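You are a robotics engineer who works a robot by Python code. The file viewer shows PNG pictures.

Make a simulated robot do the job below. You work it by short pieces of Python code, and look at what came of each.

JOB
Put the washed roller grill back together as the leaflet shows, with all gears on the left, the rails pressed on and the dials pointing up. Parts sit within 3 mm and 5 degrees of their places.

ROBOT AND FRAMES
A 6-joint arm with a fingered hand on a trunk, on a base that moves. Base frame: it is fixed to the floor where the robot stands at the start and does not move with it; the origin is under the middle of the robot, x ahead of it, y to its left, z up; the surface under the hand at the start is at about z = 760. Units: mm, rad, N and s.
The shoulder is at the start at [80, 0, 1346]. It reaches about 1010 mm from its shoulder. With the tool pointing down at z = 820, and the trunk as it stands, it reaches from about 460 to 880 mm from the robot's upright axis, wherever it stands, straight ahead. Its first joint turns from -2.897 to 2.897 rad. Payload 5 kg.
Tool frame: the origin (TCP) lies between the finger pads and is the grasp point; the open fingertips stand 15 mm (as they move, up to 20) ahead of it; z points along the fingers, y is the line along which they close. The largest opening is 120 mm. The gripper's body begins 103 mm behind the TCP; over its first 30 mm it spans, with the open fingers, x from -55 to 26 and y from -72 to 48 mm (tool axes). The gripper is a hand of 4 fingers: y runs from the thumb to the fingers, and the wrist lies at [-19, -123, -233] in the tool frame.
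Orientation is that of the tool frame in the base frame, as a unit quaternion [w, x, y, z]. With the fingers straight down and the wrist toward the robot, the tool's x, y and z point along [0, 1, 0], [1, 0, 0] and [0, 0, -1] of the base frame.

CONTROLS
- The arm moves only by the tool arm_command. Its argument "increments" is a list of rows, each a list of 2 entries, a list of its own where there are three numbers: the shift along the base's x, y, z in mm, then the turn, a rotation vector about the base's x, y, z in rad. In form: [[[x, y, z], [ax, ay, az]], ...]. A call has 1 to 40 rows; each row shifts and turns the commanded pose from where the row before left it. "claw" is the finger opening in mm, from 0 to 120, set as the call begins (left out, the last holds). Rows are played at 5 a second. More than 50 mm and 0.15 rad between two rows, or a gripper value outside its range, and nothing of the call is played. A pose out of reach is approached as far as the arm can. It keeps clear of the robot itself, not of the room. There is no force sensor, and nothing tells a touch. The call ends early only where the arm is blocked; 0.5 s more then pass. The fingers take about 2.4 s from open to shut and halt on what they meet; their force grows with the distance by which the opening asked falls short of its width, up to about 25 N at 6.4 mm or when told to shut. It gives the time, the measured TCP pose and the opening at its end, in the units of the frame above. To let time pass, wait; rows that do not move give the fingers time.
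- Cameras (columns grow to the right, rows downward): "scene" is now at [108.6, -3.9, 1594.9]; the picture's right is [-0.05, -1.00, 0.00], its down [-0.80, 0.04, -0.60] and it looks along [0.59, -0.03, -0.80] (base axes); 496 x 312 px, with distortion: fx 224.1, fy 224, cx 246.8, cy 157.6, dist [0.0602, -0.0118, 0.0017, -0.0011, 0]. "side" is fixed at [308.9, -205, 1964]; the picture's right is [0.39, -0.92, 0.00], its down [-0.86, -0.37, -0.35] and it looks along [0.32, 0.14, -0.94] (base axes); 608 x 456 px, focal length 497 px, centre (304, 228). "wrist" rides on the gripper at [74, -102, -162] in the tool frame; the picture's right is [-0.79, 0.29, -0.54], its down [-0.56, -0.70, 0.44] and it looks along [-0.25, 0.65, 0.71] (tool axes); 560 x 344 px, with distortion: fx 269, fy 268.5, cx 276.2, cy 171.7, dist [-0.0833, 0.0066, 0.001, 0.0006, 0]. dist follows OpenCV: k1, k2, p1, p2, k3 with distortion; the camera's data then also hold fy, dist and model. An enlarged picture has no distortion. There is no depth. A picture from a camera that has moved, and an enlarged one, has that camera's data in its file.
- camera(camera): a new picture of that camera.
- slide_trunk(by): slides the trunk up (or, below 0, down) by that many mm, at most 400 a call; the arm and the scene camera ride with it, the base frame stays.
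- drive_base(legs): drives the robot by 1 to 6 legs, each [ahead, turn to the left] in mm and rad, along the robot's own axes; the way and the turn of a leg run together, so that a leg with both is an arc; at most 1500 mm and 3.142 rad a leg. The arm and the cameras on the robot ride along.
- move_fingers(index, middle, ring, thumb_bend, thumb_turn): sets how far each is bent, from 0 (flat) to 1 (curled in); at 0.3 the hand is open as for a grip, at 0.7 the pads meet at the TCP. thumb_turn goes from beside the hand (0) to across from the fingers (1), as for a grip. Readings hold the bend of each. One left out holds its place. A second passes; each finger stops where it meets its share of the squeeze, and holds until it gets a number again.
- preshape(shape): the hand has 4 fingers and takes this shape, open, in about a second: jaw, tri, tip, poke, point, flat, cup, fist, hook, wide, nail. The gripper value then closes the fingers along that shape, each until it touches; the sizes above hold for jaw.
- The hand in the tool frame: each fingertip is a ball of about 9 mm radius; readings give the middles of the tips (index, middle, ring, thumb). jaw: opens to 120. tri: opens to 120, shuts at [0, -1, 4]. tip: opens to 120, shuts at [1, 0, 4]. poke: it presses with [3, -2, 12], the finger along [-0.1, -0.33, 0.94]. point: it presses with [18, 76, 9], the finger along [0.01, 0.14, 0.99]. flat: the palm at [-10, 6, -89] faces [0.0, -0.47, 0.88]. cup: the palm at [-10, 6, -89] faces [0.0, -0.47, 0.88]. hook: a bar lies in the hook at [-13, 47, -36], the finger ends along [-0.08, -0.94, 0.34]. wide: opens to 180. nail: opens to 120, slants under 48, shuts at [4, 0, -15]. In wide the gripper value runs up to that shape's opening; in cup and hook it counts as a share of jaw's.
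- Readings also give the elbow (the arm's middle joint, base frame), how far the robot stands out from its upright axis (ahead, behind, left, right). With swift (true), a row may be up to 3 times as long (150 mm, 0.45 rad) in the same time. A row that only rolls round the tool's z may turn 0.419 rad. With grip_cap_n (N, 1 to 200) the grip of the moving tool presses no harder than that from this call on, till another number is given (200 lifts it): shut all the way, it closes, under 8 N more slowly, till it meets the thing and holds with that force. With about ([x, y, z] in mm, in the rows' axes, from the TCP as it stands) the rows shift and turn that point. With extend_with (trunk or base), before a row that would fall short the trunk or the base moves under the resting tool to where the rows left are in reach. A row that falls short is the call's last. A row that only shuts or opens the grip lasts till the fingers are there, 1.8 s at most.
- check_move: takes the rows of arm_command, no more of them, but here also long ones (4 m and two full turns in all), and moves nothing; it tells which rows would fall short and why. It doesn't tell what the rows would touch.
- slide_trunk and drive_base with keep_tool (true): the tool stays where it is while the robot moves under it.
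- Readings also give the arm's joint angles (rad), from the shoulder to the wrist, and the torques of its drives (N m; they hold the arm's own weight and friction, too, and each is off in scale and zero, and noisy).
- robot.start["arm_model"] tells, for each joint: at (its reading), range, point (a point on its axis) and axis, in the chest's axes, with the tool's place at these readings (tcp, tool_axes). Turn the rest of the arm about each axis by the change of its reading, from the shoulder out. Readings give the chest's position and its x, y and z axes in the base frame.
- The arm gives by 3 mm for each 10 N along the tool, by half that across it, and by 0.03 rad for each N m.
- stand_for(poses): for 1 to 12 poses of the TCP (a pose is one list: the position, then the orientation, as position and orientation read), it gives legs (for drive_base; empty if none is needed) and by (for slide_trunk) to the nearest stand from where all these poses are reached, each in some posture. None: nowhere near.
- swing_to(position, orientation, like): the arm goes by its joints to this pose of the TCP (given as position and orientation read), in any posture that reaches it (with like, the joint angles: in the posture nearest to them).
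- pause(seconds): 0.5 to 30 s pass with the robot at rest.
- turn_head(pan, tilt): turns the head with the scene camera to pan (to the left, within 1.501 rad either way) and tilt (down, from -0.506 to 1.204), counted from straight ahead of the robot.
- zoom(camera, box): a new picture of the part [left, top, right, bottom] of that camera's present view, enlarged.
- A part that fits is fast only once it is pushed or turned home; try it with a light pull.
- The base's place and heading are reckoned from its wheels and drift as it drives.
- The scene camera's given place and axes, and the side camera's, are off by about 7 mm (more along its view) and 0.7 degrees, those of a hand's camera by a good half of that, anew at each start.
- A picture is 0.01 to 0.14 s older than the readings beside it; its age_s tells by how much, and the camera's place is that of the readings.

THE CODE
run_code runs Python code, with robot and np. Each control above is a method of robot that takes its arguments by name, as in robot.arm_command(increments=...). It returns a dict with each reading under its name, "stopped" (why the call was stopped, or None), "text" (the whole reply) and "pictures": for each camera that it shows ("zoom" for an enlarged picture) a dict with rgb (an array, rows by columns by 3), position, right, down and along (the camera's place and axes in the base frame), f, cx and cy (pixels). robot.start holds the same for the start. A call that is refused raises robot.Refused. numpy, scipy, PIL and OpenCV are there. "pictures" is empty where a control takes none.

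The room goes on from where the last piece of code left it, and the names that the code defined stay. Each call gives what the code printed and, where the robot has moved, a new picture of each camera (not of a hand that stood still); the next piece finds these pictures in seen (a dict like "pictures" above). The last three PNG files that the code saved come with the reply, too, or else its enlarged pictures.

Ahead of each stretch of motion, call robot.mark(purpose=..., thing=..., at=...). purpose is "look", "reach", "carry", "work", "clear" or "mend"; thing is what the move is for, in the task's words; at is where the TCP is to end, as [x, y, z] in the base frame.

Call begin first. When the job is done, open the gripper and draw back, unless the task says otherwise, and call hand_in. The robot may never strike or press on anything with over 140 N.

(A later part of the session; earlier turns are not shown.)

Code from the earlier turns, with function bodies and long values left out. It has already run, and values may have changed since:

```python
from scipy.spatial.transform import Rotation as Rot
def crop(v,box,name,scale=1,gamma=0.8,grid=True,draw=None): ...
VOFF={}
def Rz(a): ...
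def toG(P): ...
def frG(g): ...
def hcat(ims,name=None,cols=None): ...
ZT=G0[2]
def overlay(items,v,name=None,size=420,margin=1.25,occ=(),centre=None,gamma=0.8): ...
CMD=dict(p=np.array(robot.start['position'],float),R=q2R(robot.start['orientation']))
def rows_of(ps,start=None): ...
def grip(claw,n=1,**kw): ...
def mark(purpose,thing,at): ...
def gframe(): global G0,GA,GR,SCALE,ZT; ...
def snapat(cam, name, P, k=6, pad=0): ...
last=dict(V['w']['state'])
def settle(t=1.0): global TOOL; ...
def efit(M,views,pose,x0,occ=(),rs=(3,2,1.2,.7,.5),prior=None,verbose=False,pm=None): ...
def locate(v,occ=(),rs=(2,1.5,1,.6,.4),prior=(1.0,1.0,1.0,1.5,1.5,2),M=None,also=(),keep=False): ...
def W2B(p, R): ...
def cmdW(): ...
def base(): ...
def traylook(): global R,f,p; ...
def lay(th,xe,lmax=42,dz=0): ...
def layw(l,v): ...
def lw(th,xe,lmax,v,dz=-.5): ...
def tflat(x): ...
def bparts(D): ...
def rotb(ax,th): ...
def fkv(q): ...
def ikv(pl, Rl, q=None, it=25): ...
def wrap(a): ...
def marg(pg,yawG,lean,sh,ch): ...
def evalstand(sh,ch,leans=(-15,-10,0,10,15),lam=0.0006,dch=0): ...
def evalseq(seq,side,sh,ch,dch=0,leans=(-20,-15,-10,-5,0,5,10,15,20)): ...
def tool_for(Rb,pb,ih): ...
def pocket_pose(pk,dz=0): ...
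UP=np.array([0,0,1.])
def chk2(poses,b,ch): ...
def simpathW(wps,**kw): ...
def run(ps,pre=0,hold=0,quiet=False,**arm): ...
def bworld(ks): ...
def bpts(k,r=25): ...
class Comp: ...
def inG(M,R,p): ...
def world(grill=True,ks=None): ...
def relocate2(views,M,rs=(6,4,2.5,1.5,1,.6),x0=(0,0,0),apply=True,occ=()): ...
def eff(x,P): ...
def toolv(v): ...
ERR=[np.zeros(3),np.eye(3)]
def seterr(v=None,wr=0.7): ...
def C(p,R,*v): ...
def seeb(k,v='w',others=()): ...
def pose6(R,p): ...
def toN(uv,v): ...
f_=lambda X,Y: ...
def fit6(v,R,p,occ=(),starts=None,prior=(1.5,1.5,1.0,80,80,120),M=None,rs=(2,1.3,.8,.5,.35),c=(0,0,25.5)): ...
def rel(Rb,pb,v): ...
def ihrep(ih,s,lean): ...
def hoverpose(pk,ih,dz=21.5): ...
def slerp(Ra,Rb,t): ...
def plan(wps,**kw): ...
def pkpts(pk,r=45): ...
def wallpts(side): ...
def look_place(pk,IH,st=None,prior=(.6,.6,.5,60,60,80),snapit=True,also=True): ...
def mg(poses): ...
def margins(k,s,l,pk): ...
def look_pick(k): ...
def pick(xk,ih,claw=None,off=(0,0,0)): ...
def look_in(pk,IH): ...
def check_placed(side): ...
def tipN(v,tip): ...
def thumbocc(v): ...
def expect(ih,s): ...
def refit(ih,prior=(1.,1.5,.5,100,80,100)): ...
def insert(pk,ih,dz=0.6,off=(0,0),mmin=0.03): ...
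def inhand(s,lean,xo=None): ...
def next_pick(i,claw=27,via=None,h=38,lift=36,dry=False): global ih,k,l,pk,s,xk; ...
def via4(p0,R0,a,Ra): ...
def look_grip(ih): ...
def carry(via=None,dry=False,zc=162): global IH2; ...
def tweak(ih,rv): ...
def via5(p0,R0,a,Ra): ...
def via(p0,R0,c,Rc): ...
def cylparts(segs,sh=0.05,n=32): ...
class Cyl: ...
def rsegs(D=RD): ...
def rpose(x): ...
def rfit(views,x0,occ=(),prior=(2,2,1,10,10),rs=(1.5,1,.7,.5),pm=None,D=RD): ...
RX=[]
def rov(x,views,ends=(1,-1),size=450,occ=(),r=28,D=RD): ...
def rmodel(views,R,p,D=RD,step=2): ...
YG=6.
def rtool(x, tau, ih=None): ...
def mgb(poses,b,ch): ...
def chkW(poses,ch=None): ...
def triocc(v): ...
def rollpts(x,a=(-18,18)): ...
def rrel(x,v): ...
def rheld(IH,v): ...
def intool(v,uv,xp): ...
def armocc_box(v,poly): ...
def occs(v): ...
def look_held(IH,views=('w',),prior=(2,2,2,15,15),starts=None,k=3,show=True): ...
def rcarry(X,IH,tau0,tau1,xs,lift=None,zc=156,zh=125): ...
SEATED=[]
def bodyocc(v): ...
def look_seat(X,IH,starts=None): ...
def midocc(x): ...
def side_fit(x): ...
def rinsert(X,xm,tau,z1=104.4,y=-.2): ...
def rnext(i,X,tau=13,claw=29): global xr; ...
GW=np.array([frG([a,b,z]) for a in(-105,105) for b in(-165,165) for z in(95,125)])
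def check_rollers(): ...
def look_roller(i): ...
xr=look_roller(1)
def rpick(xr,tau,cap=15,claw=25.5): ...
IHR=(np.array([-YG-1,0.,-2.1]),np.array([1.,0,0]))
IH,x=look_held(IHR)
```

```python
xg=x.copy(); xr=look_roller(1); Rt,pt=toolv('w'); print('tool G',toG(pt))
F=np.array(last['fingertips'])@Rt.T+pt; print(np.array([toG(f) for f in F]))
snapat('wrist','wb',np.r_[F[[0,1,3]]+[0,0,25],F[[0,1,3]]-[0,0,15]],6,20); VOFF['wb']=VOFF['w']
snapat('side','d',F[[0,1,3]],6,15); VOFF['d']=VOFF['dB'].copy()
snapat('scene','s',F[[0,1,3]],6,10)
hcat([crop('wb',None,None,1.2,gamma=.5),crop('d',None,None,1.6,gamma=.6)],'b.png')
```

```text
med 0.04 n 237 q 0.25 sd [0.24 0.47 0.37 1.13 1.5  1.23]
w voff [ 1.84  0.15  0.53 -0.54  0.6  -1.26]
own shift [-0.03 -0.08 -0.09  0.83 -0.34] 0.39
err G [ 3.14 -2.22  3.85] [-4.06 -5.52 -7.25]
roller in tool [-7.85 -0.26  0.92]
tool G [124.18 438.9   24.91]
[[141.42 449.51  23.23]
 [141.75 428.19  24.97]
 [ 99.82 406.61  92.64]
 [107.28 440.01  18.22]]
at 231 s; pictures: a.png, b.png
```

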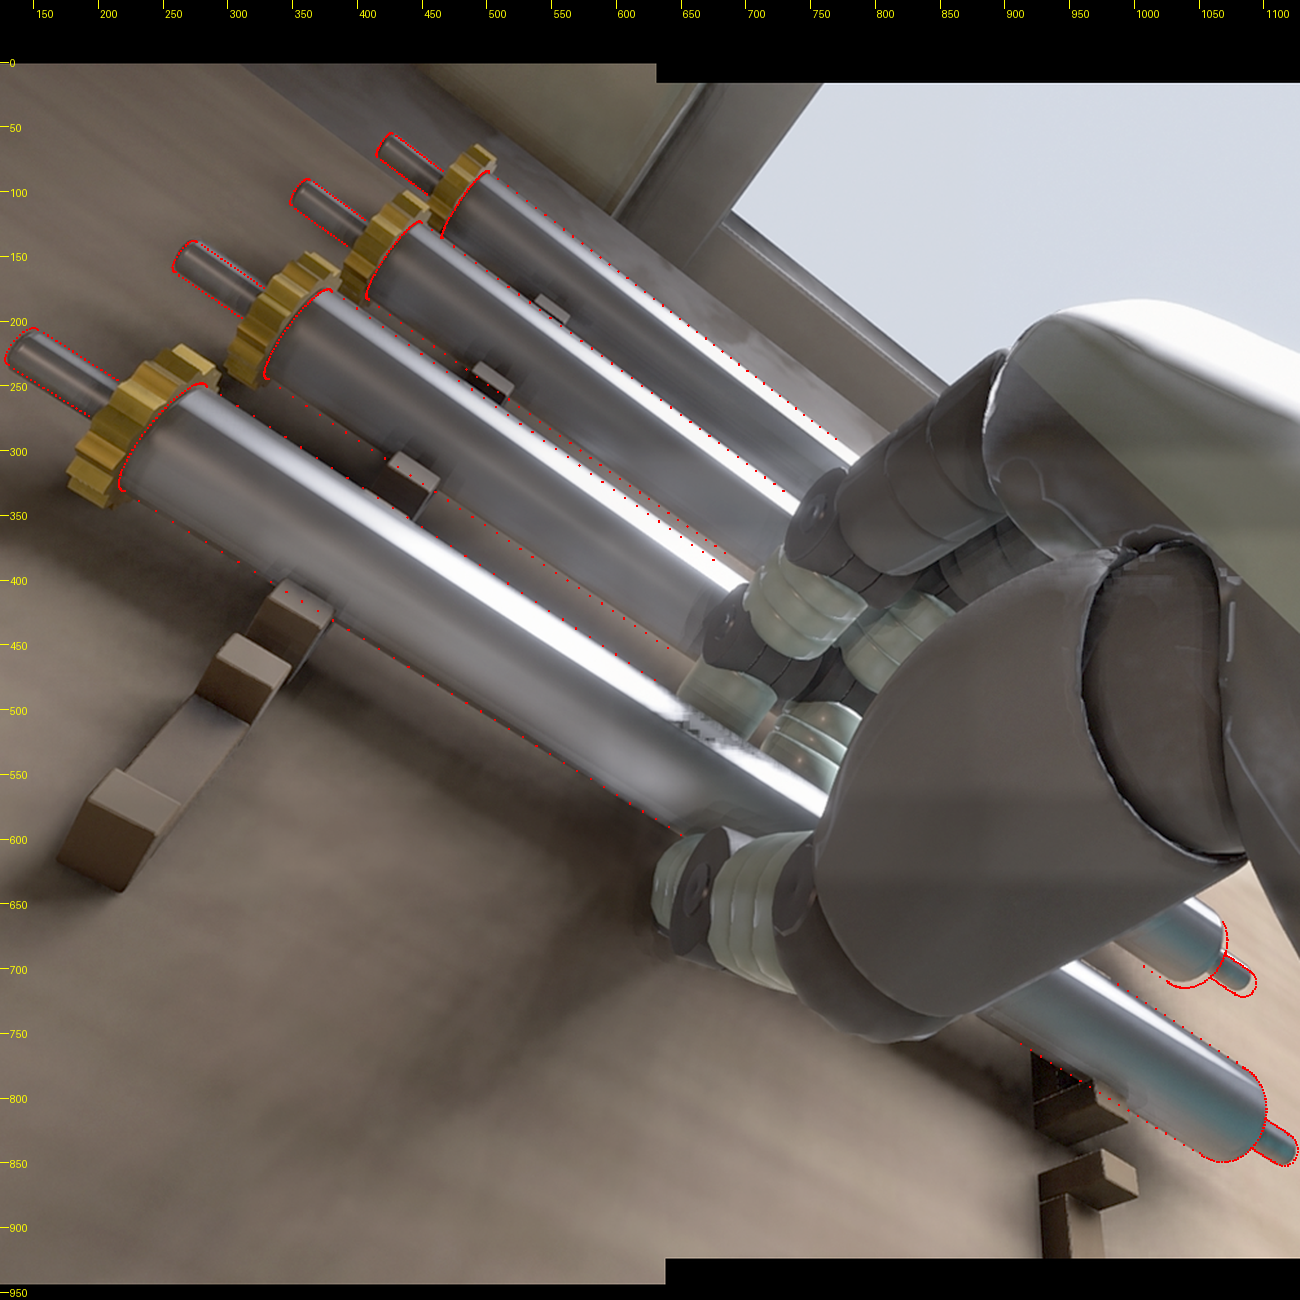

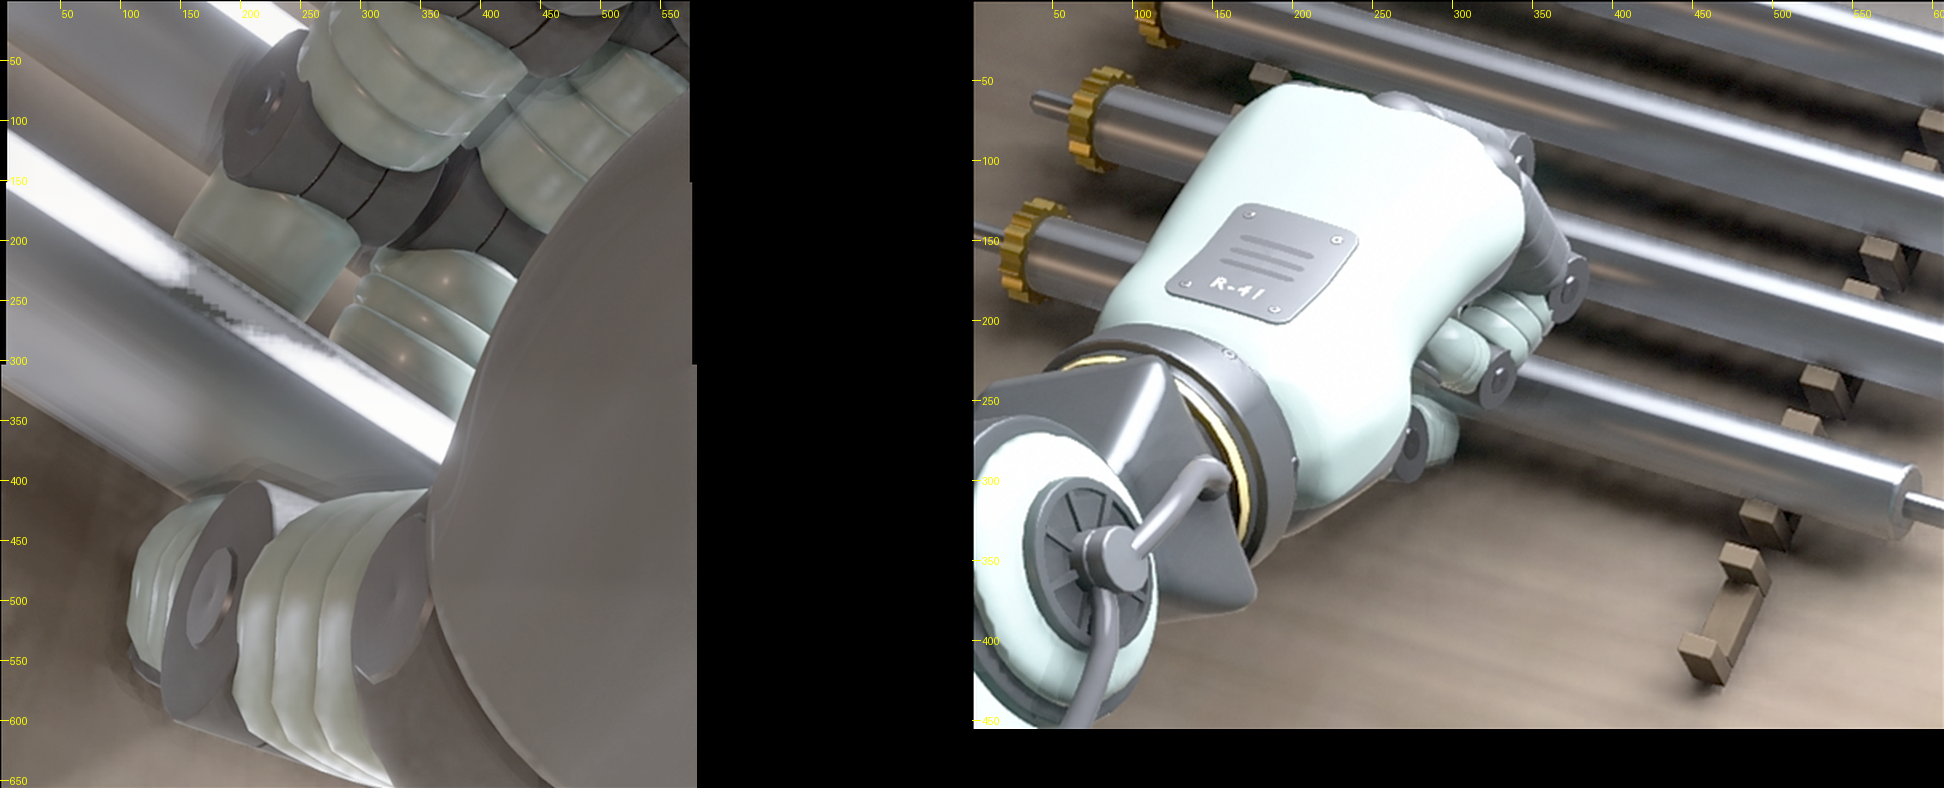

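```python
ERR[0]=GR@np.array([3.2,-2.6,1.4]); ERR[1]=Rot.from_rotvec(GR@np.array([-5,-1,-6])*1e-3).as_matrix()
def rat(tau,z0,y0=0.): return W2B(*C(*rtool(xr,tau,(np.array([-YG-1.5,y0,z0]),np.array([1.,0,0])))))
mark('mend','roller',rtool(xr,5,IHR)[0])
run([rat(12,0),rat(8.5,-.3),rat(5,-1.5),rat(4.5,-3.2)],claw=22.5); print(last['fingertips'],last['joint torques'])
settle(.5); snapat('wrist','w',rollpts(RX[1]),3,5); VOFF['w']=np.zeros(6)
x,M=rfit(['w'],xg,[triocc],prior=(2,2,2,10,10),rs=(3,2,1.3,.8,.5)); print(x,rrel(x,'w'),efit.q)
```

```text
t 232.4 stop None pos [778.  446.9 793.2] G [125.8  436.58  28.85] err [ 2.97 -0.54  9.52] [ -2.78 -29.09  -4.38] w 21.8 chest [111.6, 192.1, 1421.2]
[[10.7, 21.1, 5.1], [-11.5, 17.3, 2.8], [-32.5, -7.5, -71.5], [-0.2, -21.5, 3.9]] [1.94, 12.77, 0.49, 3.14, -0.2, 0.36, 0.1]
[123.81 432.59  26.01 -21.36  -2.  ] (array([-7.71, -0.66,  3.71]), array([ 1.  ,  0.01, -0.  ])) 0.319672131147541
at 232 s; pictures: scene, wrist, side, 1114_zoom.png, 1115_zoom.png, 1116_zoom.png
```

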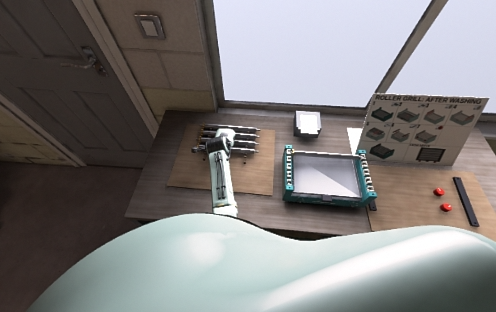

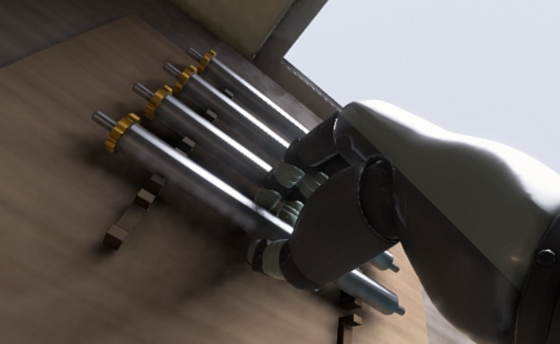

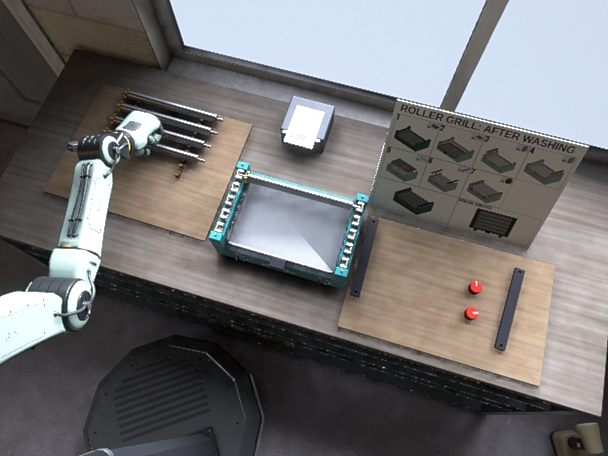

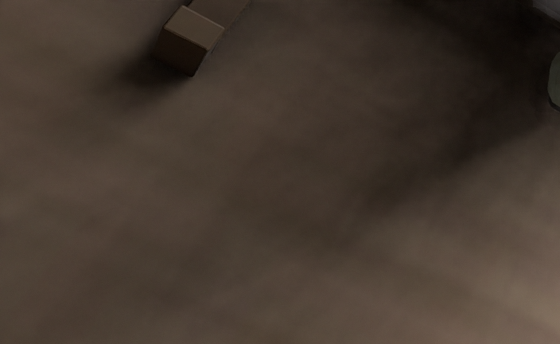

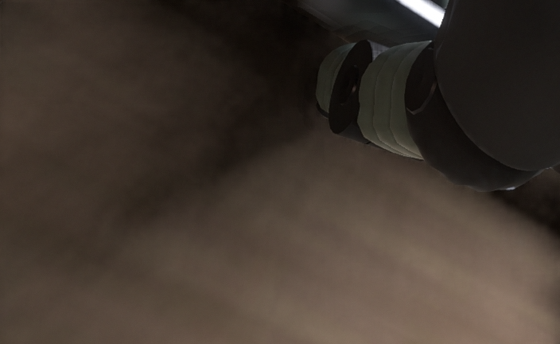

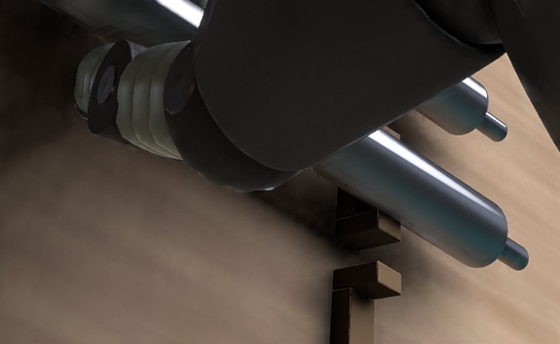

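```python
run([rat(8,0),rat(13,-.5),rat(17,-1.5),rat(17.5,-3),rat(17.5,-4)],claw=19.4,grip_cap_n=3); print(last['fingertips'],last['joint torques'])
settle(.5); snapat('wrist','w',rollpts(RX[1]),3,5); VOFF['w']=np.zeros(6)
x,M=rfit(['w'],xg,[triocc],prior=(2,2,2,10,10),rs=(3,2,1.3,.8,.5)); print(x,rrel(x,'w'),efit.q)
hcat(rov(x,['w'],size=600,occ=[triocc],r=36),'a.png')
```

```text
t 233.9 stop None pos [779.1 445.6 788.5] G [126.76 435.17  24.15] err [ 3.12 -1.92  5.44] [-1.31  0.07 -2.86] w 21.7 chest [112.1, 192.1, 1421.4]
[[11.5, 19.7, 4.8], [-11.3, 19.7, 3.5], [-32.5, -7.5, -71.5], [0.2, -19.5, 3.0]] [0.55, 12.87, 0.54, 5.15, -0.25, 0.87, -0.05]
[125.38 432.13  23.39 -19.1   -0.82] (array([-7.61,  0.11,  1.8 ]), array([1.  , 0.  , 0.01])) 0.4328767123287671
at 234 s; pictures: scene, wrist, side, a.png
```

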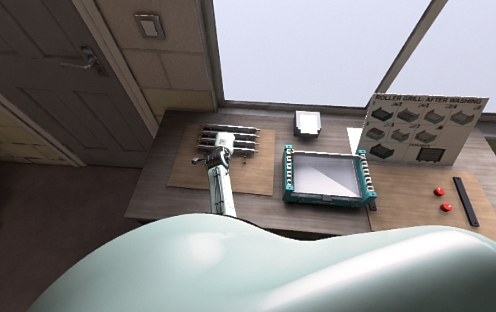

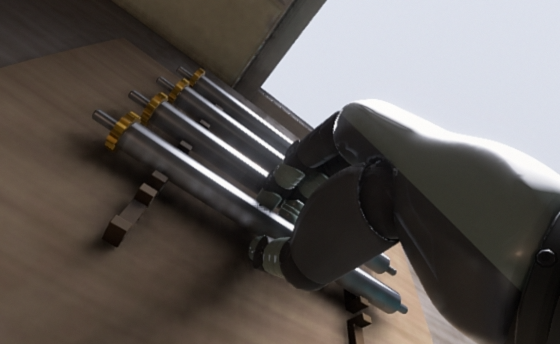

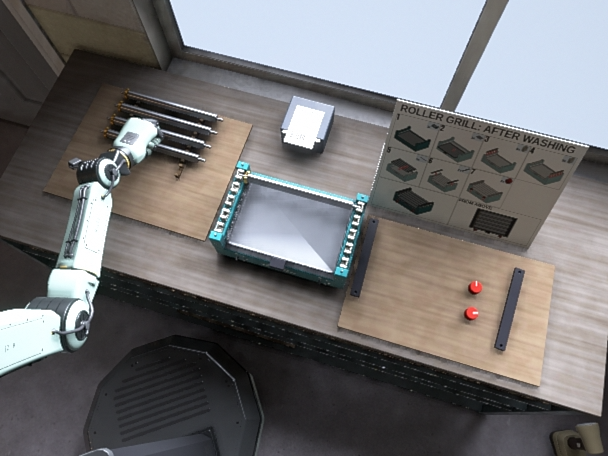

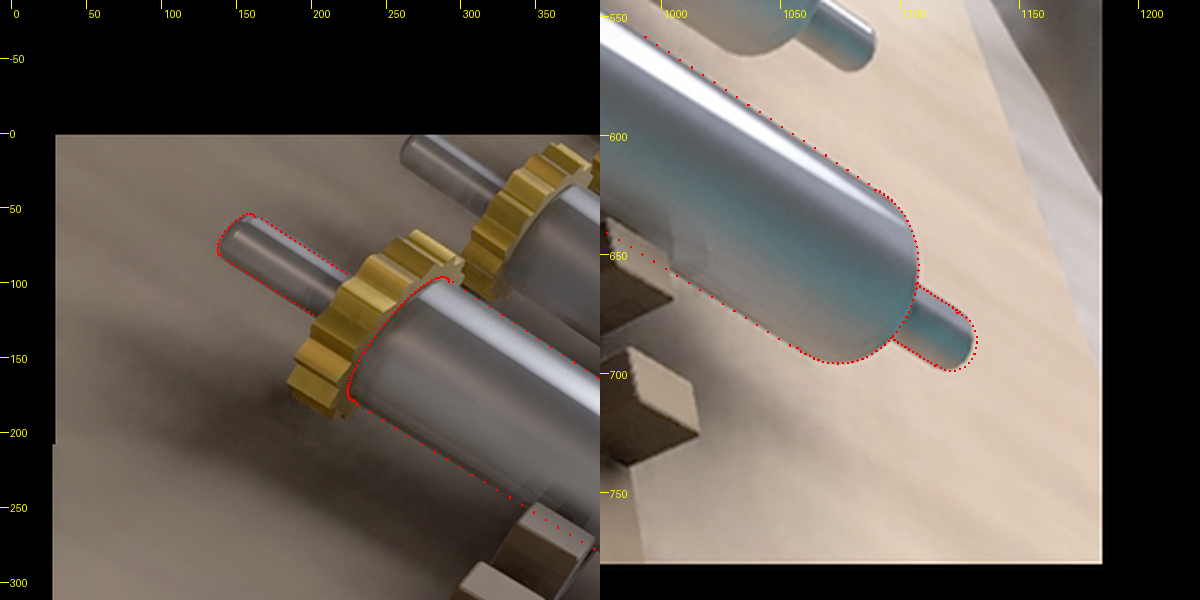

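```python
run([rat(15,-3.6),rat(13,-3.6)]); print(last['fingertips'])
grip(0,4,grip_cap_n=15)
IH,x=look_held((np.array([-7.6,0,.3]),np.array([1.,0,0])),starts=[[0,0,0,0,0],[0,0,1.5,0,0],[0,0,-1.5,0,0]])
```

```text
t 234.7 stop None pos [778.9 445.4 789.6] G [126.54 434.99  25.25] err [ 3.32 -2.09  6.23] [  1.48 -19.89  -1.83] w 20.3 chest [112.4, 192.2, 1421.4]
[[10.8, 17.6, 5.5], [-10.6, 17.8, 2.4], [-32.5, -7.5, -71.5], [-0.7, -19.7, 2.7]]
t 235.8 stop None pos [779.2 444.4 790.5] G [126.73 433.96  26.15] err [ 3.62 -3.09  7.13] [ -2.22 -24.27  -5.15] w 18.4 chest [112.4, 192.1, 1421.4]
[[9.9, 16.6, 4.1], [-11.1, 17.3, 3.0], [-32.8, -5.2, -77.9], [0.0, -18.2, 2.9]] [0.65, 0.65, 1.0, 0.64, 1.0]
q [np.float64(0.44), np.float64(0.43), np.float64(0.42)] x [126.17 430.94  24.64 -18.01  -0.14] in tool [-7.71 -0.5   1.78] [3.05 2.06] [[9.9, 16.6, 4.1], [-11.1, 17.3, 3.0], [-32.8, -5.2, -77.9], [0.0, -18.2, 2.9]]
at 236 s; pictures: scene, wrist, side, a.png
```

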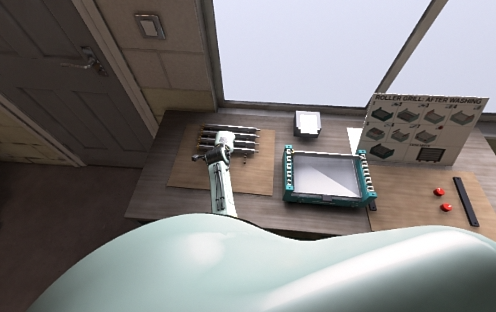

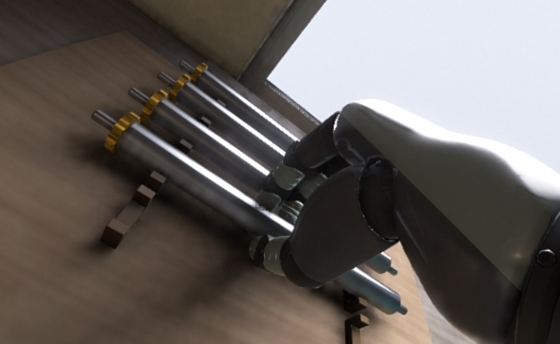

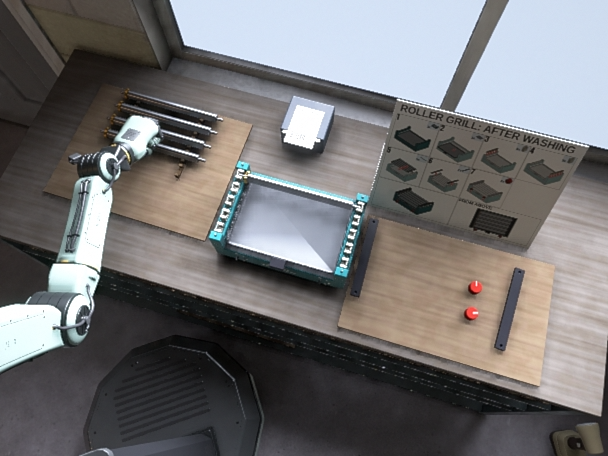

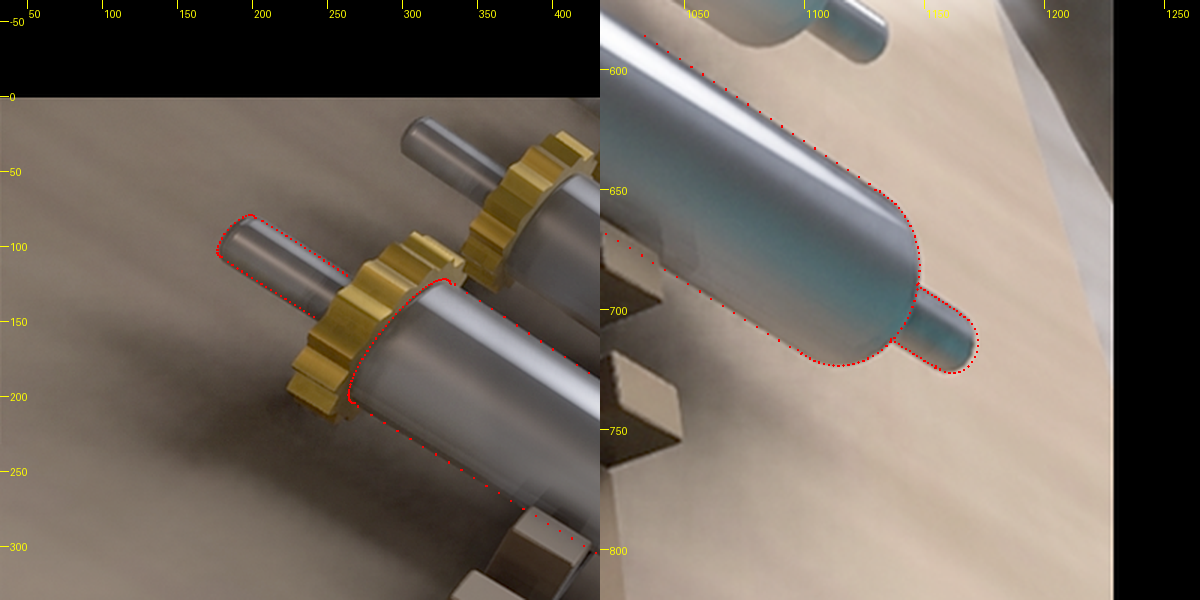

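```python
ERR[0]=GR@np.array([2.2,-2.6,.6])
a,Ra=rtool(RX[1],14.3,IH); p0,R0=CMD['p'],CMD['R']; b,Rb=W2B(*C(a+9*UP,Ra))
run([(p0+(b-p0)*t,slerp(R0,Rb,min(1,t*2))) for t in(.25,.5,.75,1)],hold=3)
IH2,x=look_held(IH,starts=[[0,0,0,0,0],[0,0,1.5,0,0],[0,0,-1.5,0,0],[0,0,0,0,-20],[0,0,0,0,20]]); print(last['joint torques'])
```

```text
t 237.3 stop None pos [778.9 445.  798.3] G [126.5  434.59  33.95] err [ 3.1  -2.82 -0.33] [-7.13 -3.26 -7.9 ] w 18.0 chest [114.3, 193.2, 1420.4]
q [np.float64(0.51), np.float64(0.49), np.float64(0.48), np.float64(0.46), np.float64(0.45)] x [126.01 431.13  32.51 -17.22   2.21] in tool [-7.76 -0.27  2.07] [ 1.22 -2.55] [[9.9, 16.6, 4.1], [-11.8, 17.1, 3.5], [-32.8, -5.2, -77.9], [0.0, -18.2, 2.9]]
[-0.06, 17.57, 0.39, 10.62, -0.32, 2.04, 0.28]
at 237 s; pictures: scene, wrist, side, a.png
```

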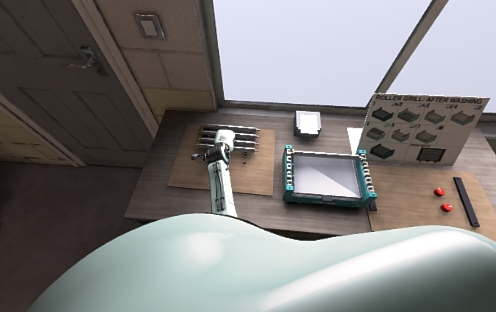

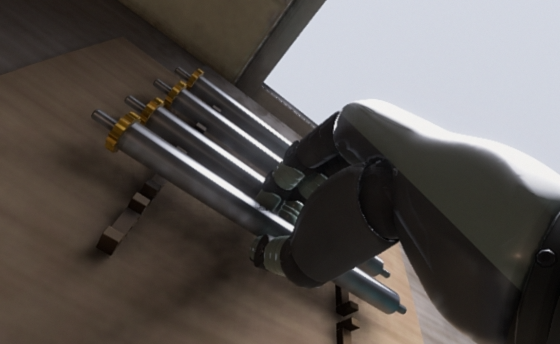

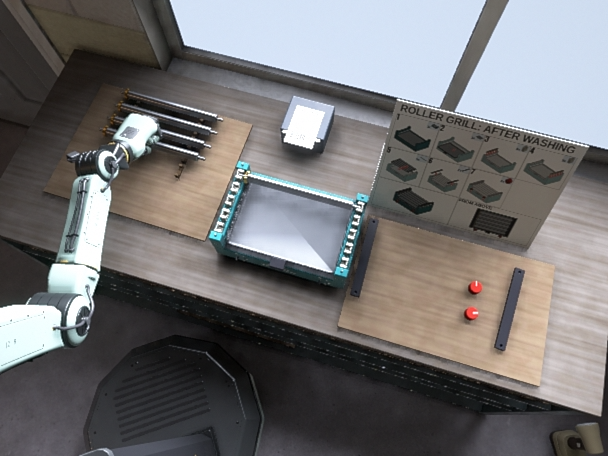

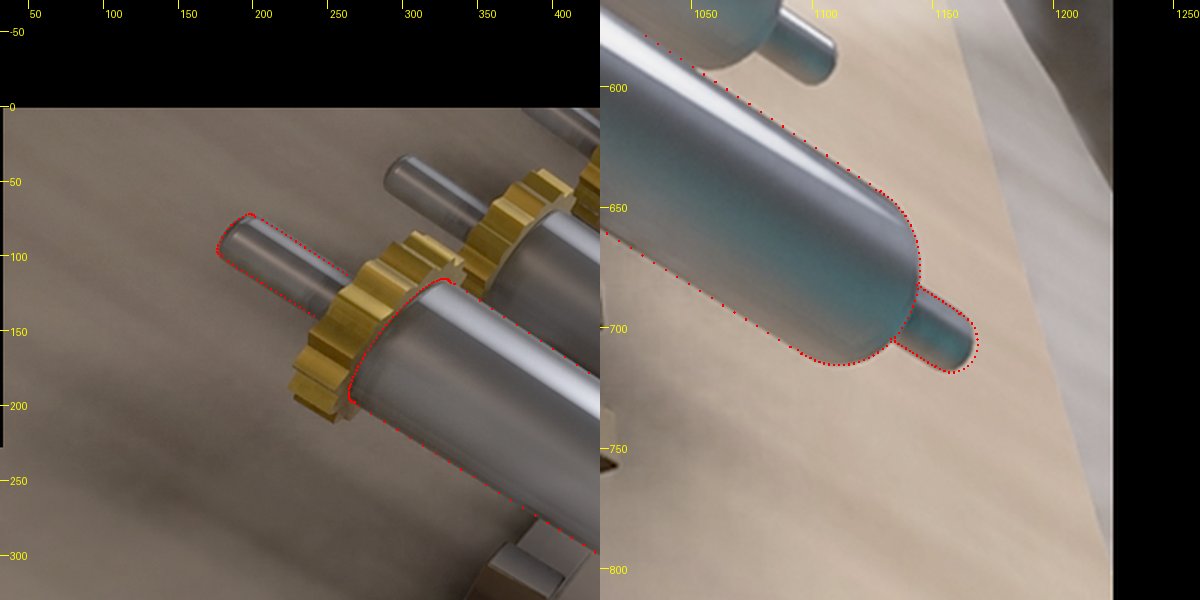

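```python
IH=IH2; mark('carry','roller',rtool([36,0,103.5,0,0],42,IH)[0])
p0,R0=cmdW()
ps=plan([C(*rtool(RX[1]+[0,0,14,0,0],20,IH),8),C(*rtool(RX[1]+[-2,-3,26,0,0],42,IH),12)],w=0.11); run(ps)
IH2,x=look_held(IH,starts=[[0,0,0,0,0],[0,0,1.5,0,0],[0,0,-1.5,0,0],[0,0,0,0,-20],[0,0,0,0,20]])
```

```text
6 rows, least margin 1.16 at 1
t 239.0 stop None pos [775.2 444.5 815.8] G [122.76 434.49  51.45] err [ 2.28 -0.09  0.34] [ -5.15  -0.49 -11.31] w 18.0 chest [114.3, 193.2, 1420.4]
q [np.float64(0.4), np.float64(0.4), np.float64(0.36), np.float64(0.35), np.float64(0.27)] x [123.07 430.3   49.85 -21.1    3.83] in tool [-8.06 -0.51  2.09] [ 3.66 -4.9 ] [[9.9, 16.6, 4.1], [-12.8, 16.4, 2.8], [-32.8, -5.2, -77.9], [0.0, -18.2, 2.9]]
at 239 s; pictures: scene, wrist, side, a.png
```

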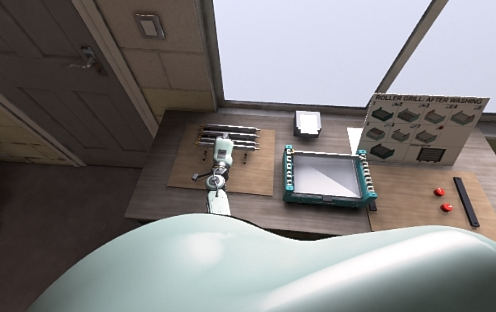

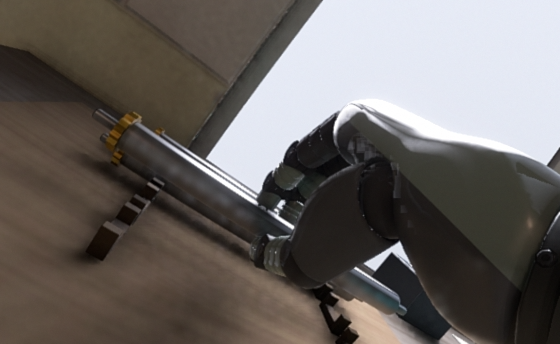

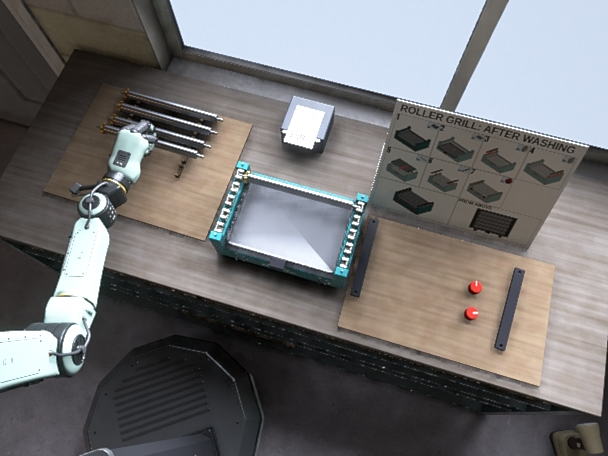

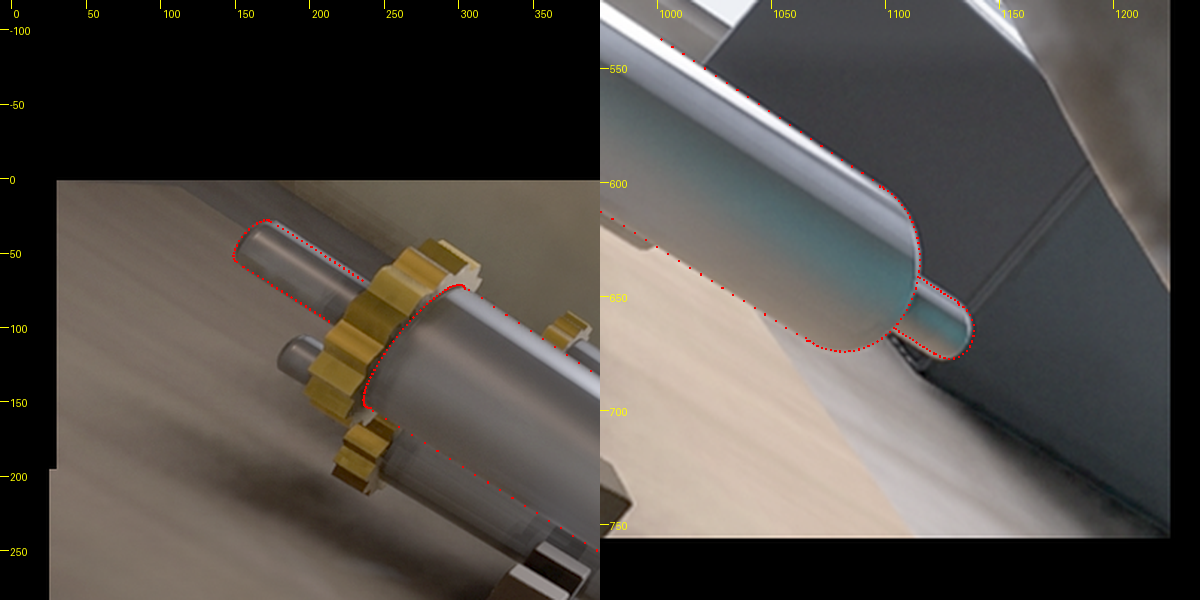

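```python
IH=IH2
def minj2(ps):
    b=base(); B=Rz(b[2]); m,q=ikv(np.array([B.T@(p-[b[0],b[1],last['chest position'][2]]) for p,R in ps]),np.array([B.T@R for p,R in ps])); return q[:,1].round(2),q[:,0].round(2)
def rcarry(X,IH,xs,tau0,tau1=46,first=(),zc=156,zh=125):
    ERR[0]=GR@np.array([.8,-2.6,0.]); ERR[1]=Rot.from_rotvec(GR@np.array([-2,-1,-6])*1e-3).as_matrix()
    wps=list(first)+[C(*rtool([xs[0]*.9+X*.1,355,zc,-12,0],tau0,IH),28),C(*rtool([xs[0]*.45+X*.55,170,zc,-5,0],(tau0+tau1)/2,IH),38),C(*rtool([X,12,zc-4,0,0],tau1,IH),38),C(*rtool([X,-.3,zh,0,0],tau1,IH),14)]
    ps=plan(wps,blend=50,w=.11); print(np.array([toG(p) for p,R in ps]).round(0).astype(int).tolist()); print(minj2(ps))
    t=robot.check_move(increments=rows_of(ps+[W2B(*C(*rtool([X,0,103,0,0],tau1,IH)))]))['text'].split('\n')[0]; print(t)
    mark('carry','roller',rtool([X,0,103.5,0,0],tau1,IH)[0]); return ps if t.startswith('every') else None
ps=rcarry(36,IH,x,42)
if ps:
    run(ps); IH,x=look_seat(36,IH); xs_=side_fit(x)
```

```text
17 rows, least margin 0.8 at 6
[[120, 427, 62], [119, 412, 85], [117, 397, 107], [116, 380, 129], [112, 356, 148], [106, 324, 157], [98, 288, 158], [90, 252, 158], [83, 216, 158], [75, 180, 158], [66, 144, 157], [57, 108, 156], [48, 72, 155], [39, 37, 154], [35, 15, 144], [35, 9, 132], [35, 7, 127]]
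(array([ 0.05,  0.02, -0.01, -0.02, -0.04, -0.06, -0.08, -0.09, -0.09, -0.08, -0.06, -0.03,  0.01,  0.05,  0.08,  0.1 ,  0.1 ]), array([0.33, 0.37, 0.41, 0.45, 0.51, 0.6 , 0.71, 0.82, 0.92, 1.03, 1.13, 1.23, 1.32, 1.41, 1.45, 1.46, 1.47]))
every row is in reach
t 243.0 stop None pos [737.1   7.6 891.9] G [ 38.82   4.04 127.55] err [ 4.41 -2.39  0.78] [ 1.51 -0.95 -7.77] w 18.0 chest [114.4, 192.8, 1420.4]
med 0.034 n 617 q 0.23 sd [0.27 0.45 0.31 0.79 1.43 1.52]
w voff [-2.23 -1.21 -0.55 -2.15  0.4  -1.63]
q [np.float64(0.36), np.float64(0.35), np.float64(0.32), np.float64(0.27), np.float64(0.24), np.float64(0.2), np.float64(0.19)] x [ 36.37  -0.31 123.74  -0.01   7.89] 2nd [ 36.24  -0.38 123.78   1.4    8.38] sd [0.42 0.28 0.12 4.66 1.34] 
in tool [-7.79 -2.62  3.03] [ 9.02 -9.58] [[9.9, 16.6, 4.1], [-11.0, 17.2, 2.9], [-32.8, -5.2, -77.9], [-0.5, -18.3, 3.0]]
err G [ 1.94 -2.87  0.91] [-1.21 -5.19 -5.7 ]
med 0.047 n 1072 q 0.18 sd [0.26 0.26 0.26 0.24 0.23 0.37]
d voff [-0.04 -0.11  0.15 -0.09 -0.05  0.36]
[(np.float64(0.2), array([ 35.13,  -1.12, 123.74,   6.03,   7.95])), (np.float64(0.18), array([ 35.86,  -1.01, 123.74,   1.7 ,   7.91])), (np.float64(0.17), array([ 35.84,  -2.1 , 123.75,   0.98,   7.96]))]
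at 243 s; pictures: scene, wrist, side, a.png, b.png
```

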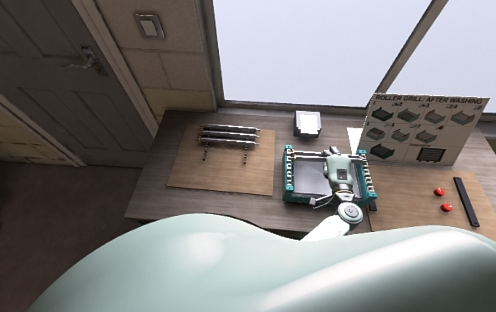

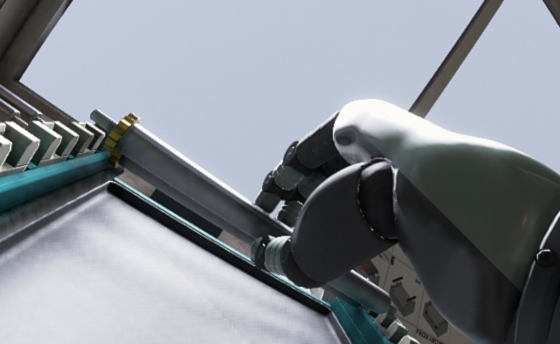

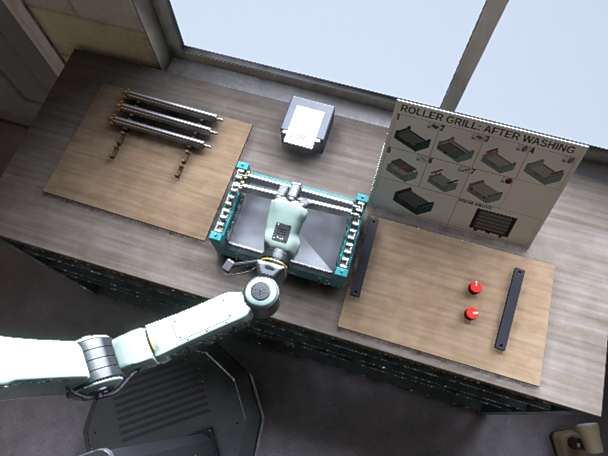

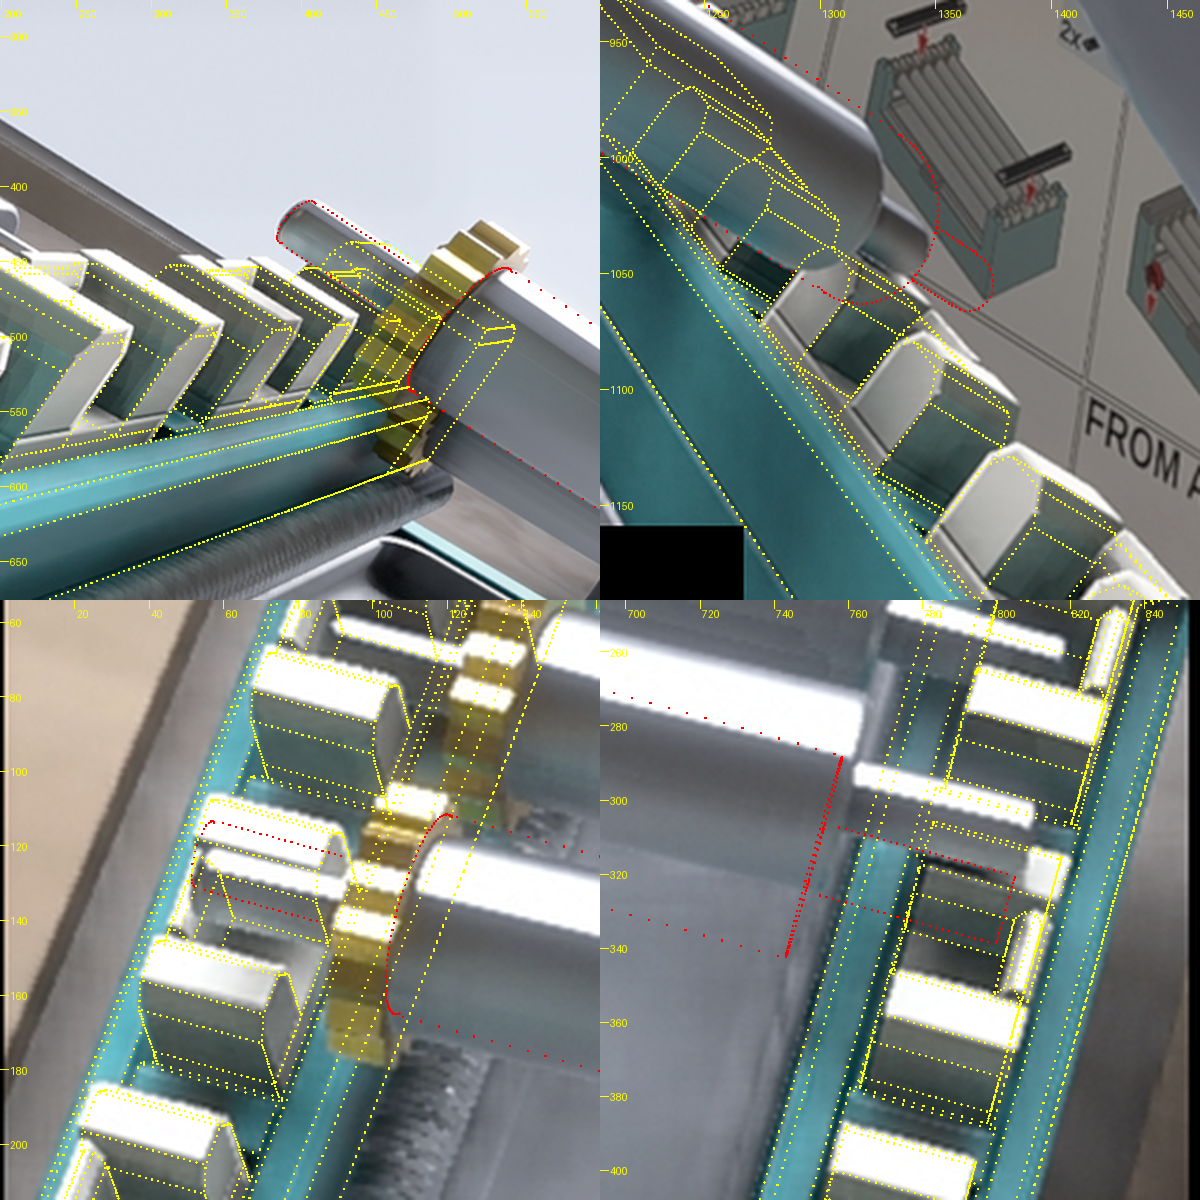

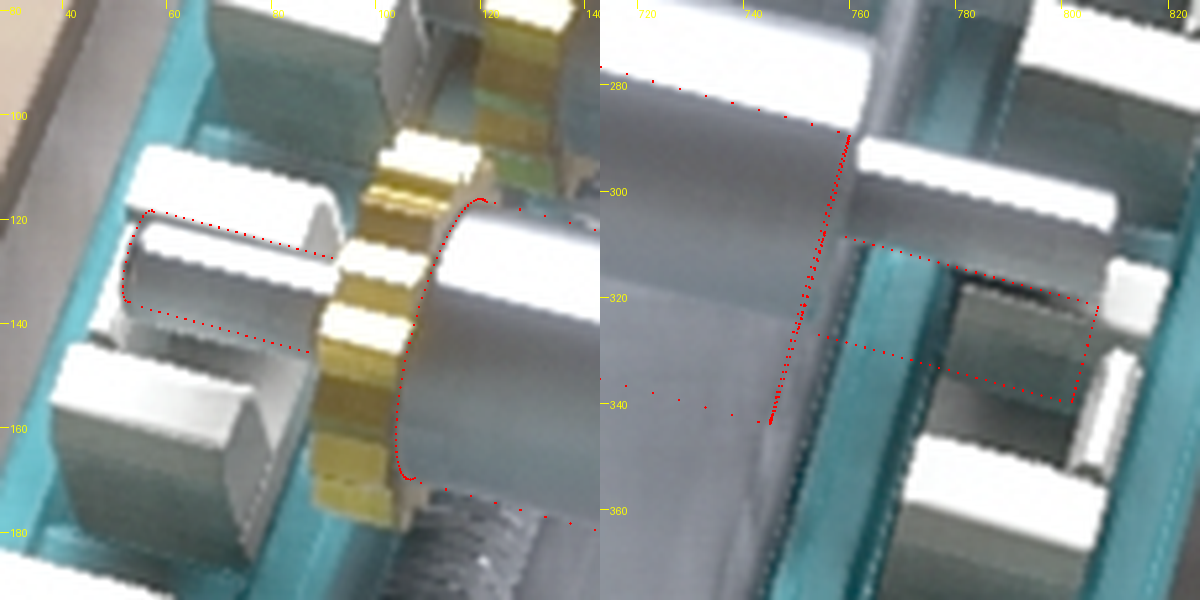

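```python
def joint_fit(x0,spread=((0,0,0),),prior=(4,2,4,40,30)):
    Mw=(world(ks=[]),GR,G0); best=[]
    def oc(v): return triocc(v) if v=='w' else midocc(x0)
    oc.perview=1
    for dyaw,dp,dx in spread:
        x,M=rfit(['w','d'],x0+[dx,0,0,dyaw,dp],[oc,Mw],prior=prior,rs=(3,2,1.3,.8,.5),pm=x0); best.append((round(efit.q,2),x))
    best.sort(key=lambda b:-b[0]); print(best[:3]); x=best[0][1]
    xw,M=rfit(['w'],x,[triocc,Mw],prior=(2,2,2,15,15),rs=(1.3,.8,.5)); print('wrist',xw,round(efit.q,2),rrel(xw,'w')[0],rrel(xw,'w')[1][1:]*1e3)
    xd,M=rfit(['d'],xw,[midocc(x0),Mw],prior=(2,2,.15,10,1),rs=(1.5,1,.7,.5)); print('side',xd,round(efit.q,2))
    hcat(rov(xw,['w'],size=500,r=30,occ=[triocc])+rov(xd,['d'],size=500,r=26),'a.png',2); return xw,xd
xw,xd=joint_fit(x+[3,-.8,0,34,0],[(a,b,c) for a in(-5,5) for b in(-8,0,8) for c in(0,)])
```

```text
[(np.float64(0.35), array([ 39.41,  -1.  , 122.85,  44.58,  20.99])), (np.float64(0.3), array([ 39.04,  -1.17, 122.94,  49.48,  21.98])), (np.float64(0.29), array([ 39.02,  -1.16, 122.94,  48.66,  21.96]))]
wrist [ 39.53  -0.98 122.84  45.6   20.98] 0.46 [-8.45 -1.08  5.94] [-13.07 -51.55]
side [ 39.4   -1.15 122.84  44.41  20.98] 0.22
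at 243 s; pictures: a.png
```

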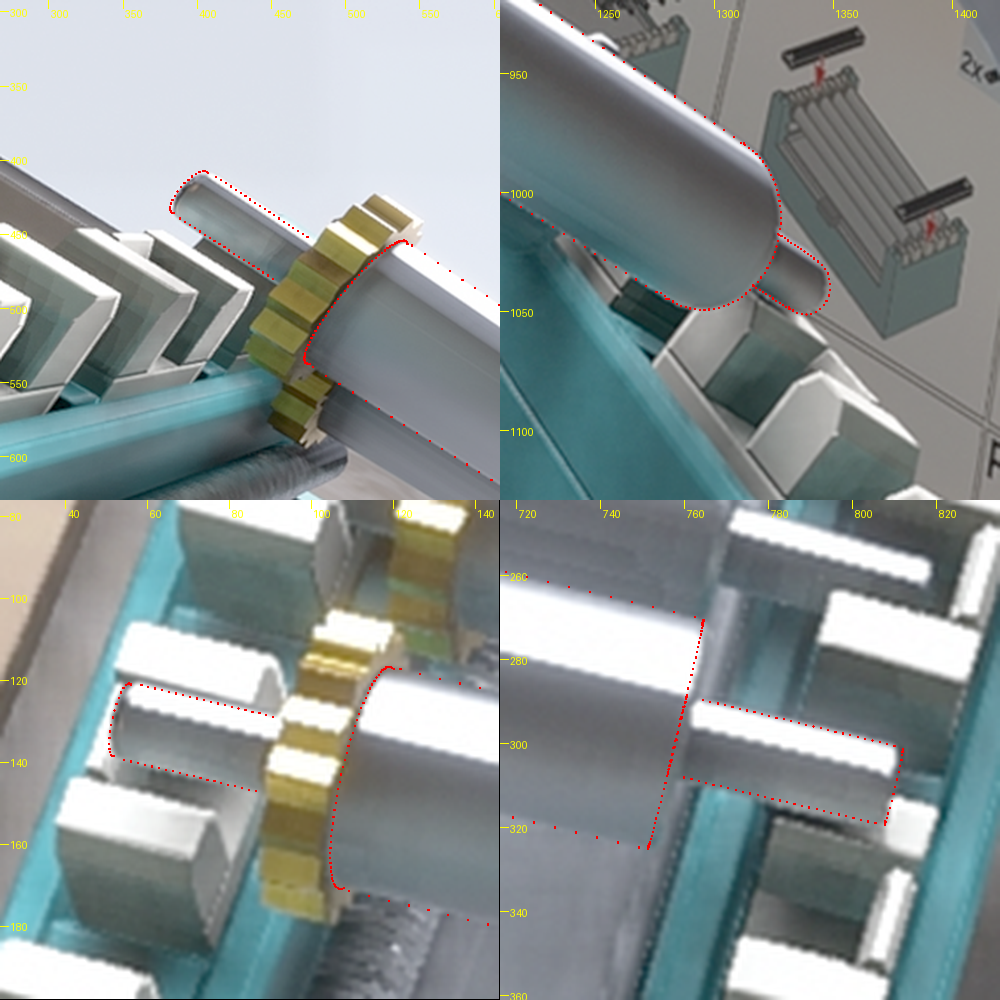

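```python
I=rrel(xw,'w'); X=36
p1,R1=W2B(*C(*rtool([X,-.2,121.5,0,0],46,I))); p0,R0=CMD['p'].copy(),CMD['R'].copy()
ps=[(p0+(p1-p0)*t,slerp(R0,R1,t)) for t in (.12,.35,.65,.88,1)]
print(p1-p0, Rot.from_matrix(R1@R0.T).as_rotvec()*1e3)
run(ps)
IH,x=look_seat(36,I)
```

```text
[-3.21  0.7  -1.5 ] [-21.79   0.22 -47.17]
t 244.2 stop None pos [732.    9.2 889.8] G [ 33.92   6.17 125.45] err [ 2.53 -1.5   0.18] [ 3.9  -0.05 -5.7 ] w 17.5 chest [114.4, 192.9, 1420.4]
med 0.039 n 538 q 0.19 sd [0.27 0.39 0.33 0.77 1.63 1.39]
w voff [-1.95 -0.23 -1.45 -1.38  1.13 -0.04]
q [np.float64(0.24), np.float64(0.23), np.float64(0.19), np.float64(0.19), np.float64(0.19), np.float64(0.17), np.float64(0.16)] x [ 35.68   1.88 119.73  -2.01  37.93] 2nd [ 34.22   1.67 119.69  -9.27   1.18] sd [0.65 0.26 0.14 6.28 1.38] 
in tool [-7.21 -0.32  6.37] [ 12.68 -76.62] [[9.9, 16.6, 4.1], [-11.0, 17.2, 2.9], [-32.8, -5.2, -77.9], [0.3, -17.7, 2.6]]
err G [ 0.74 -2.   -1.05] [ 1.11 -1.95 -6.13]
at 244 s; pictures: scene, wrist, side, a.png
```

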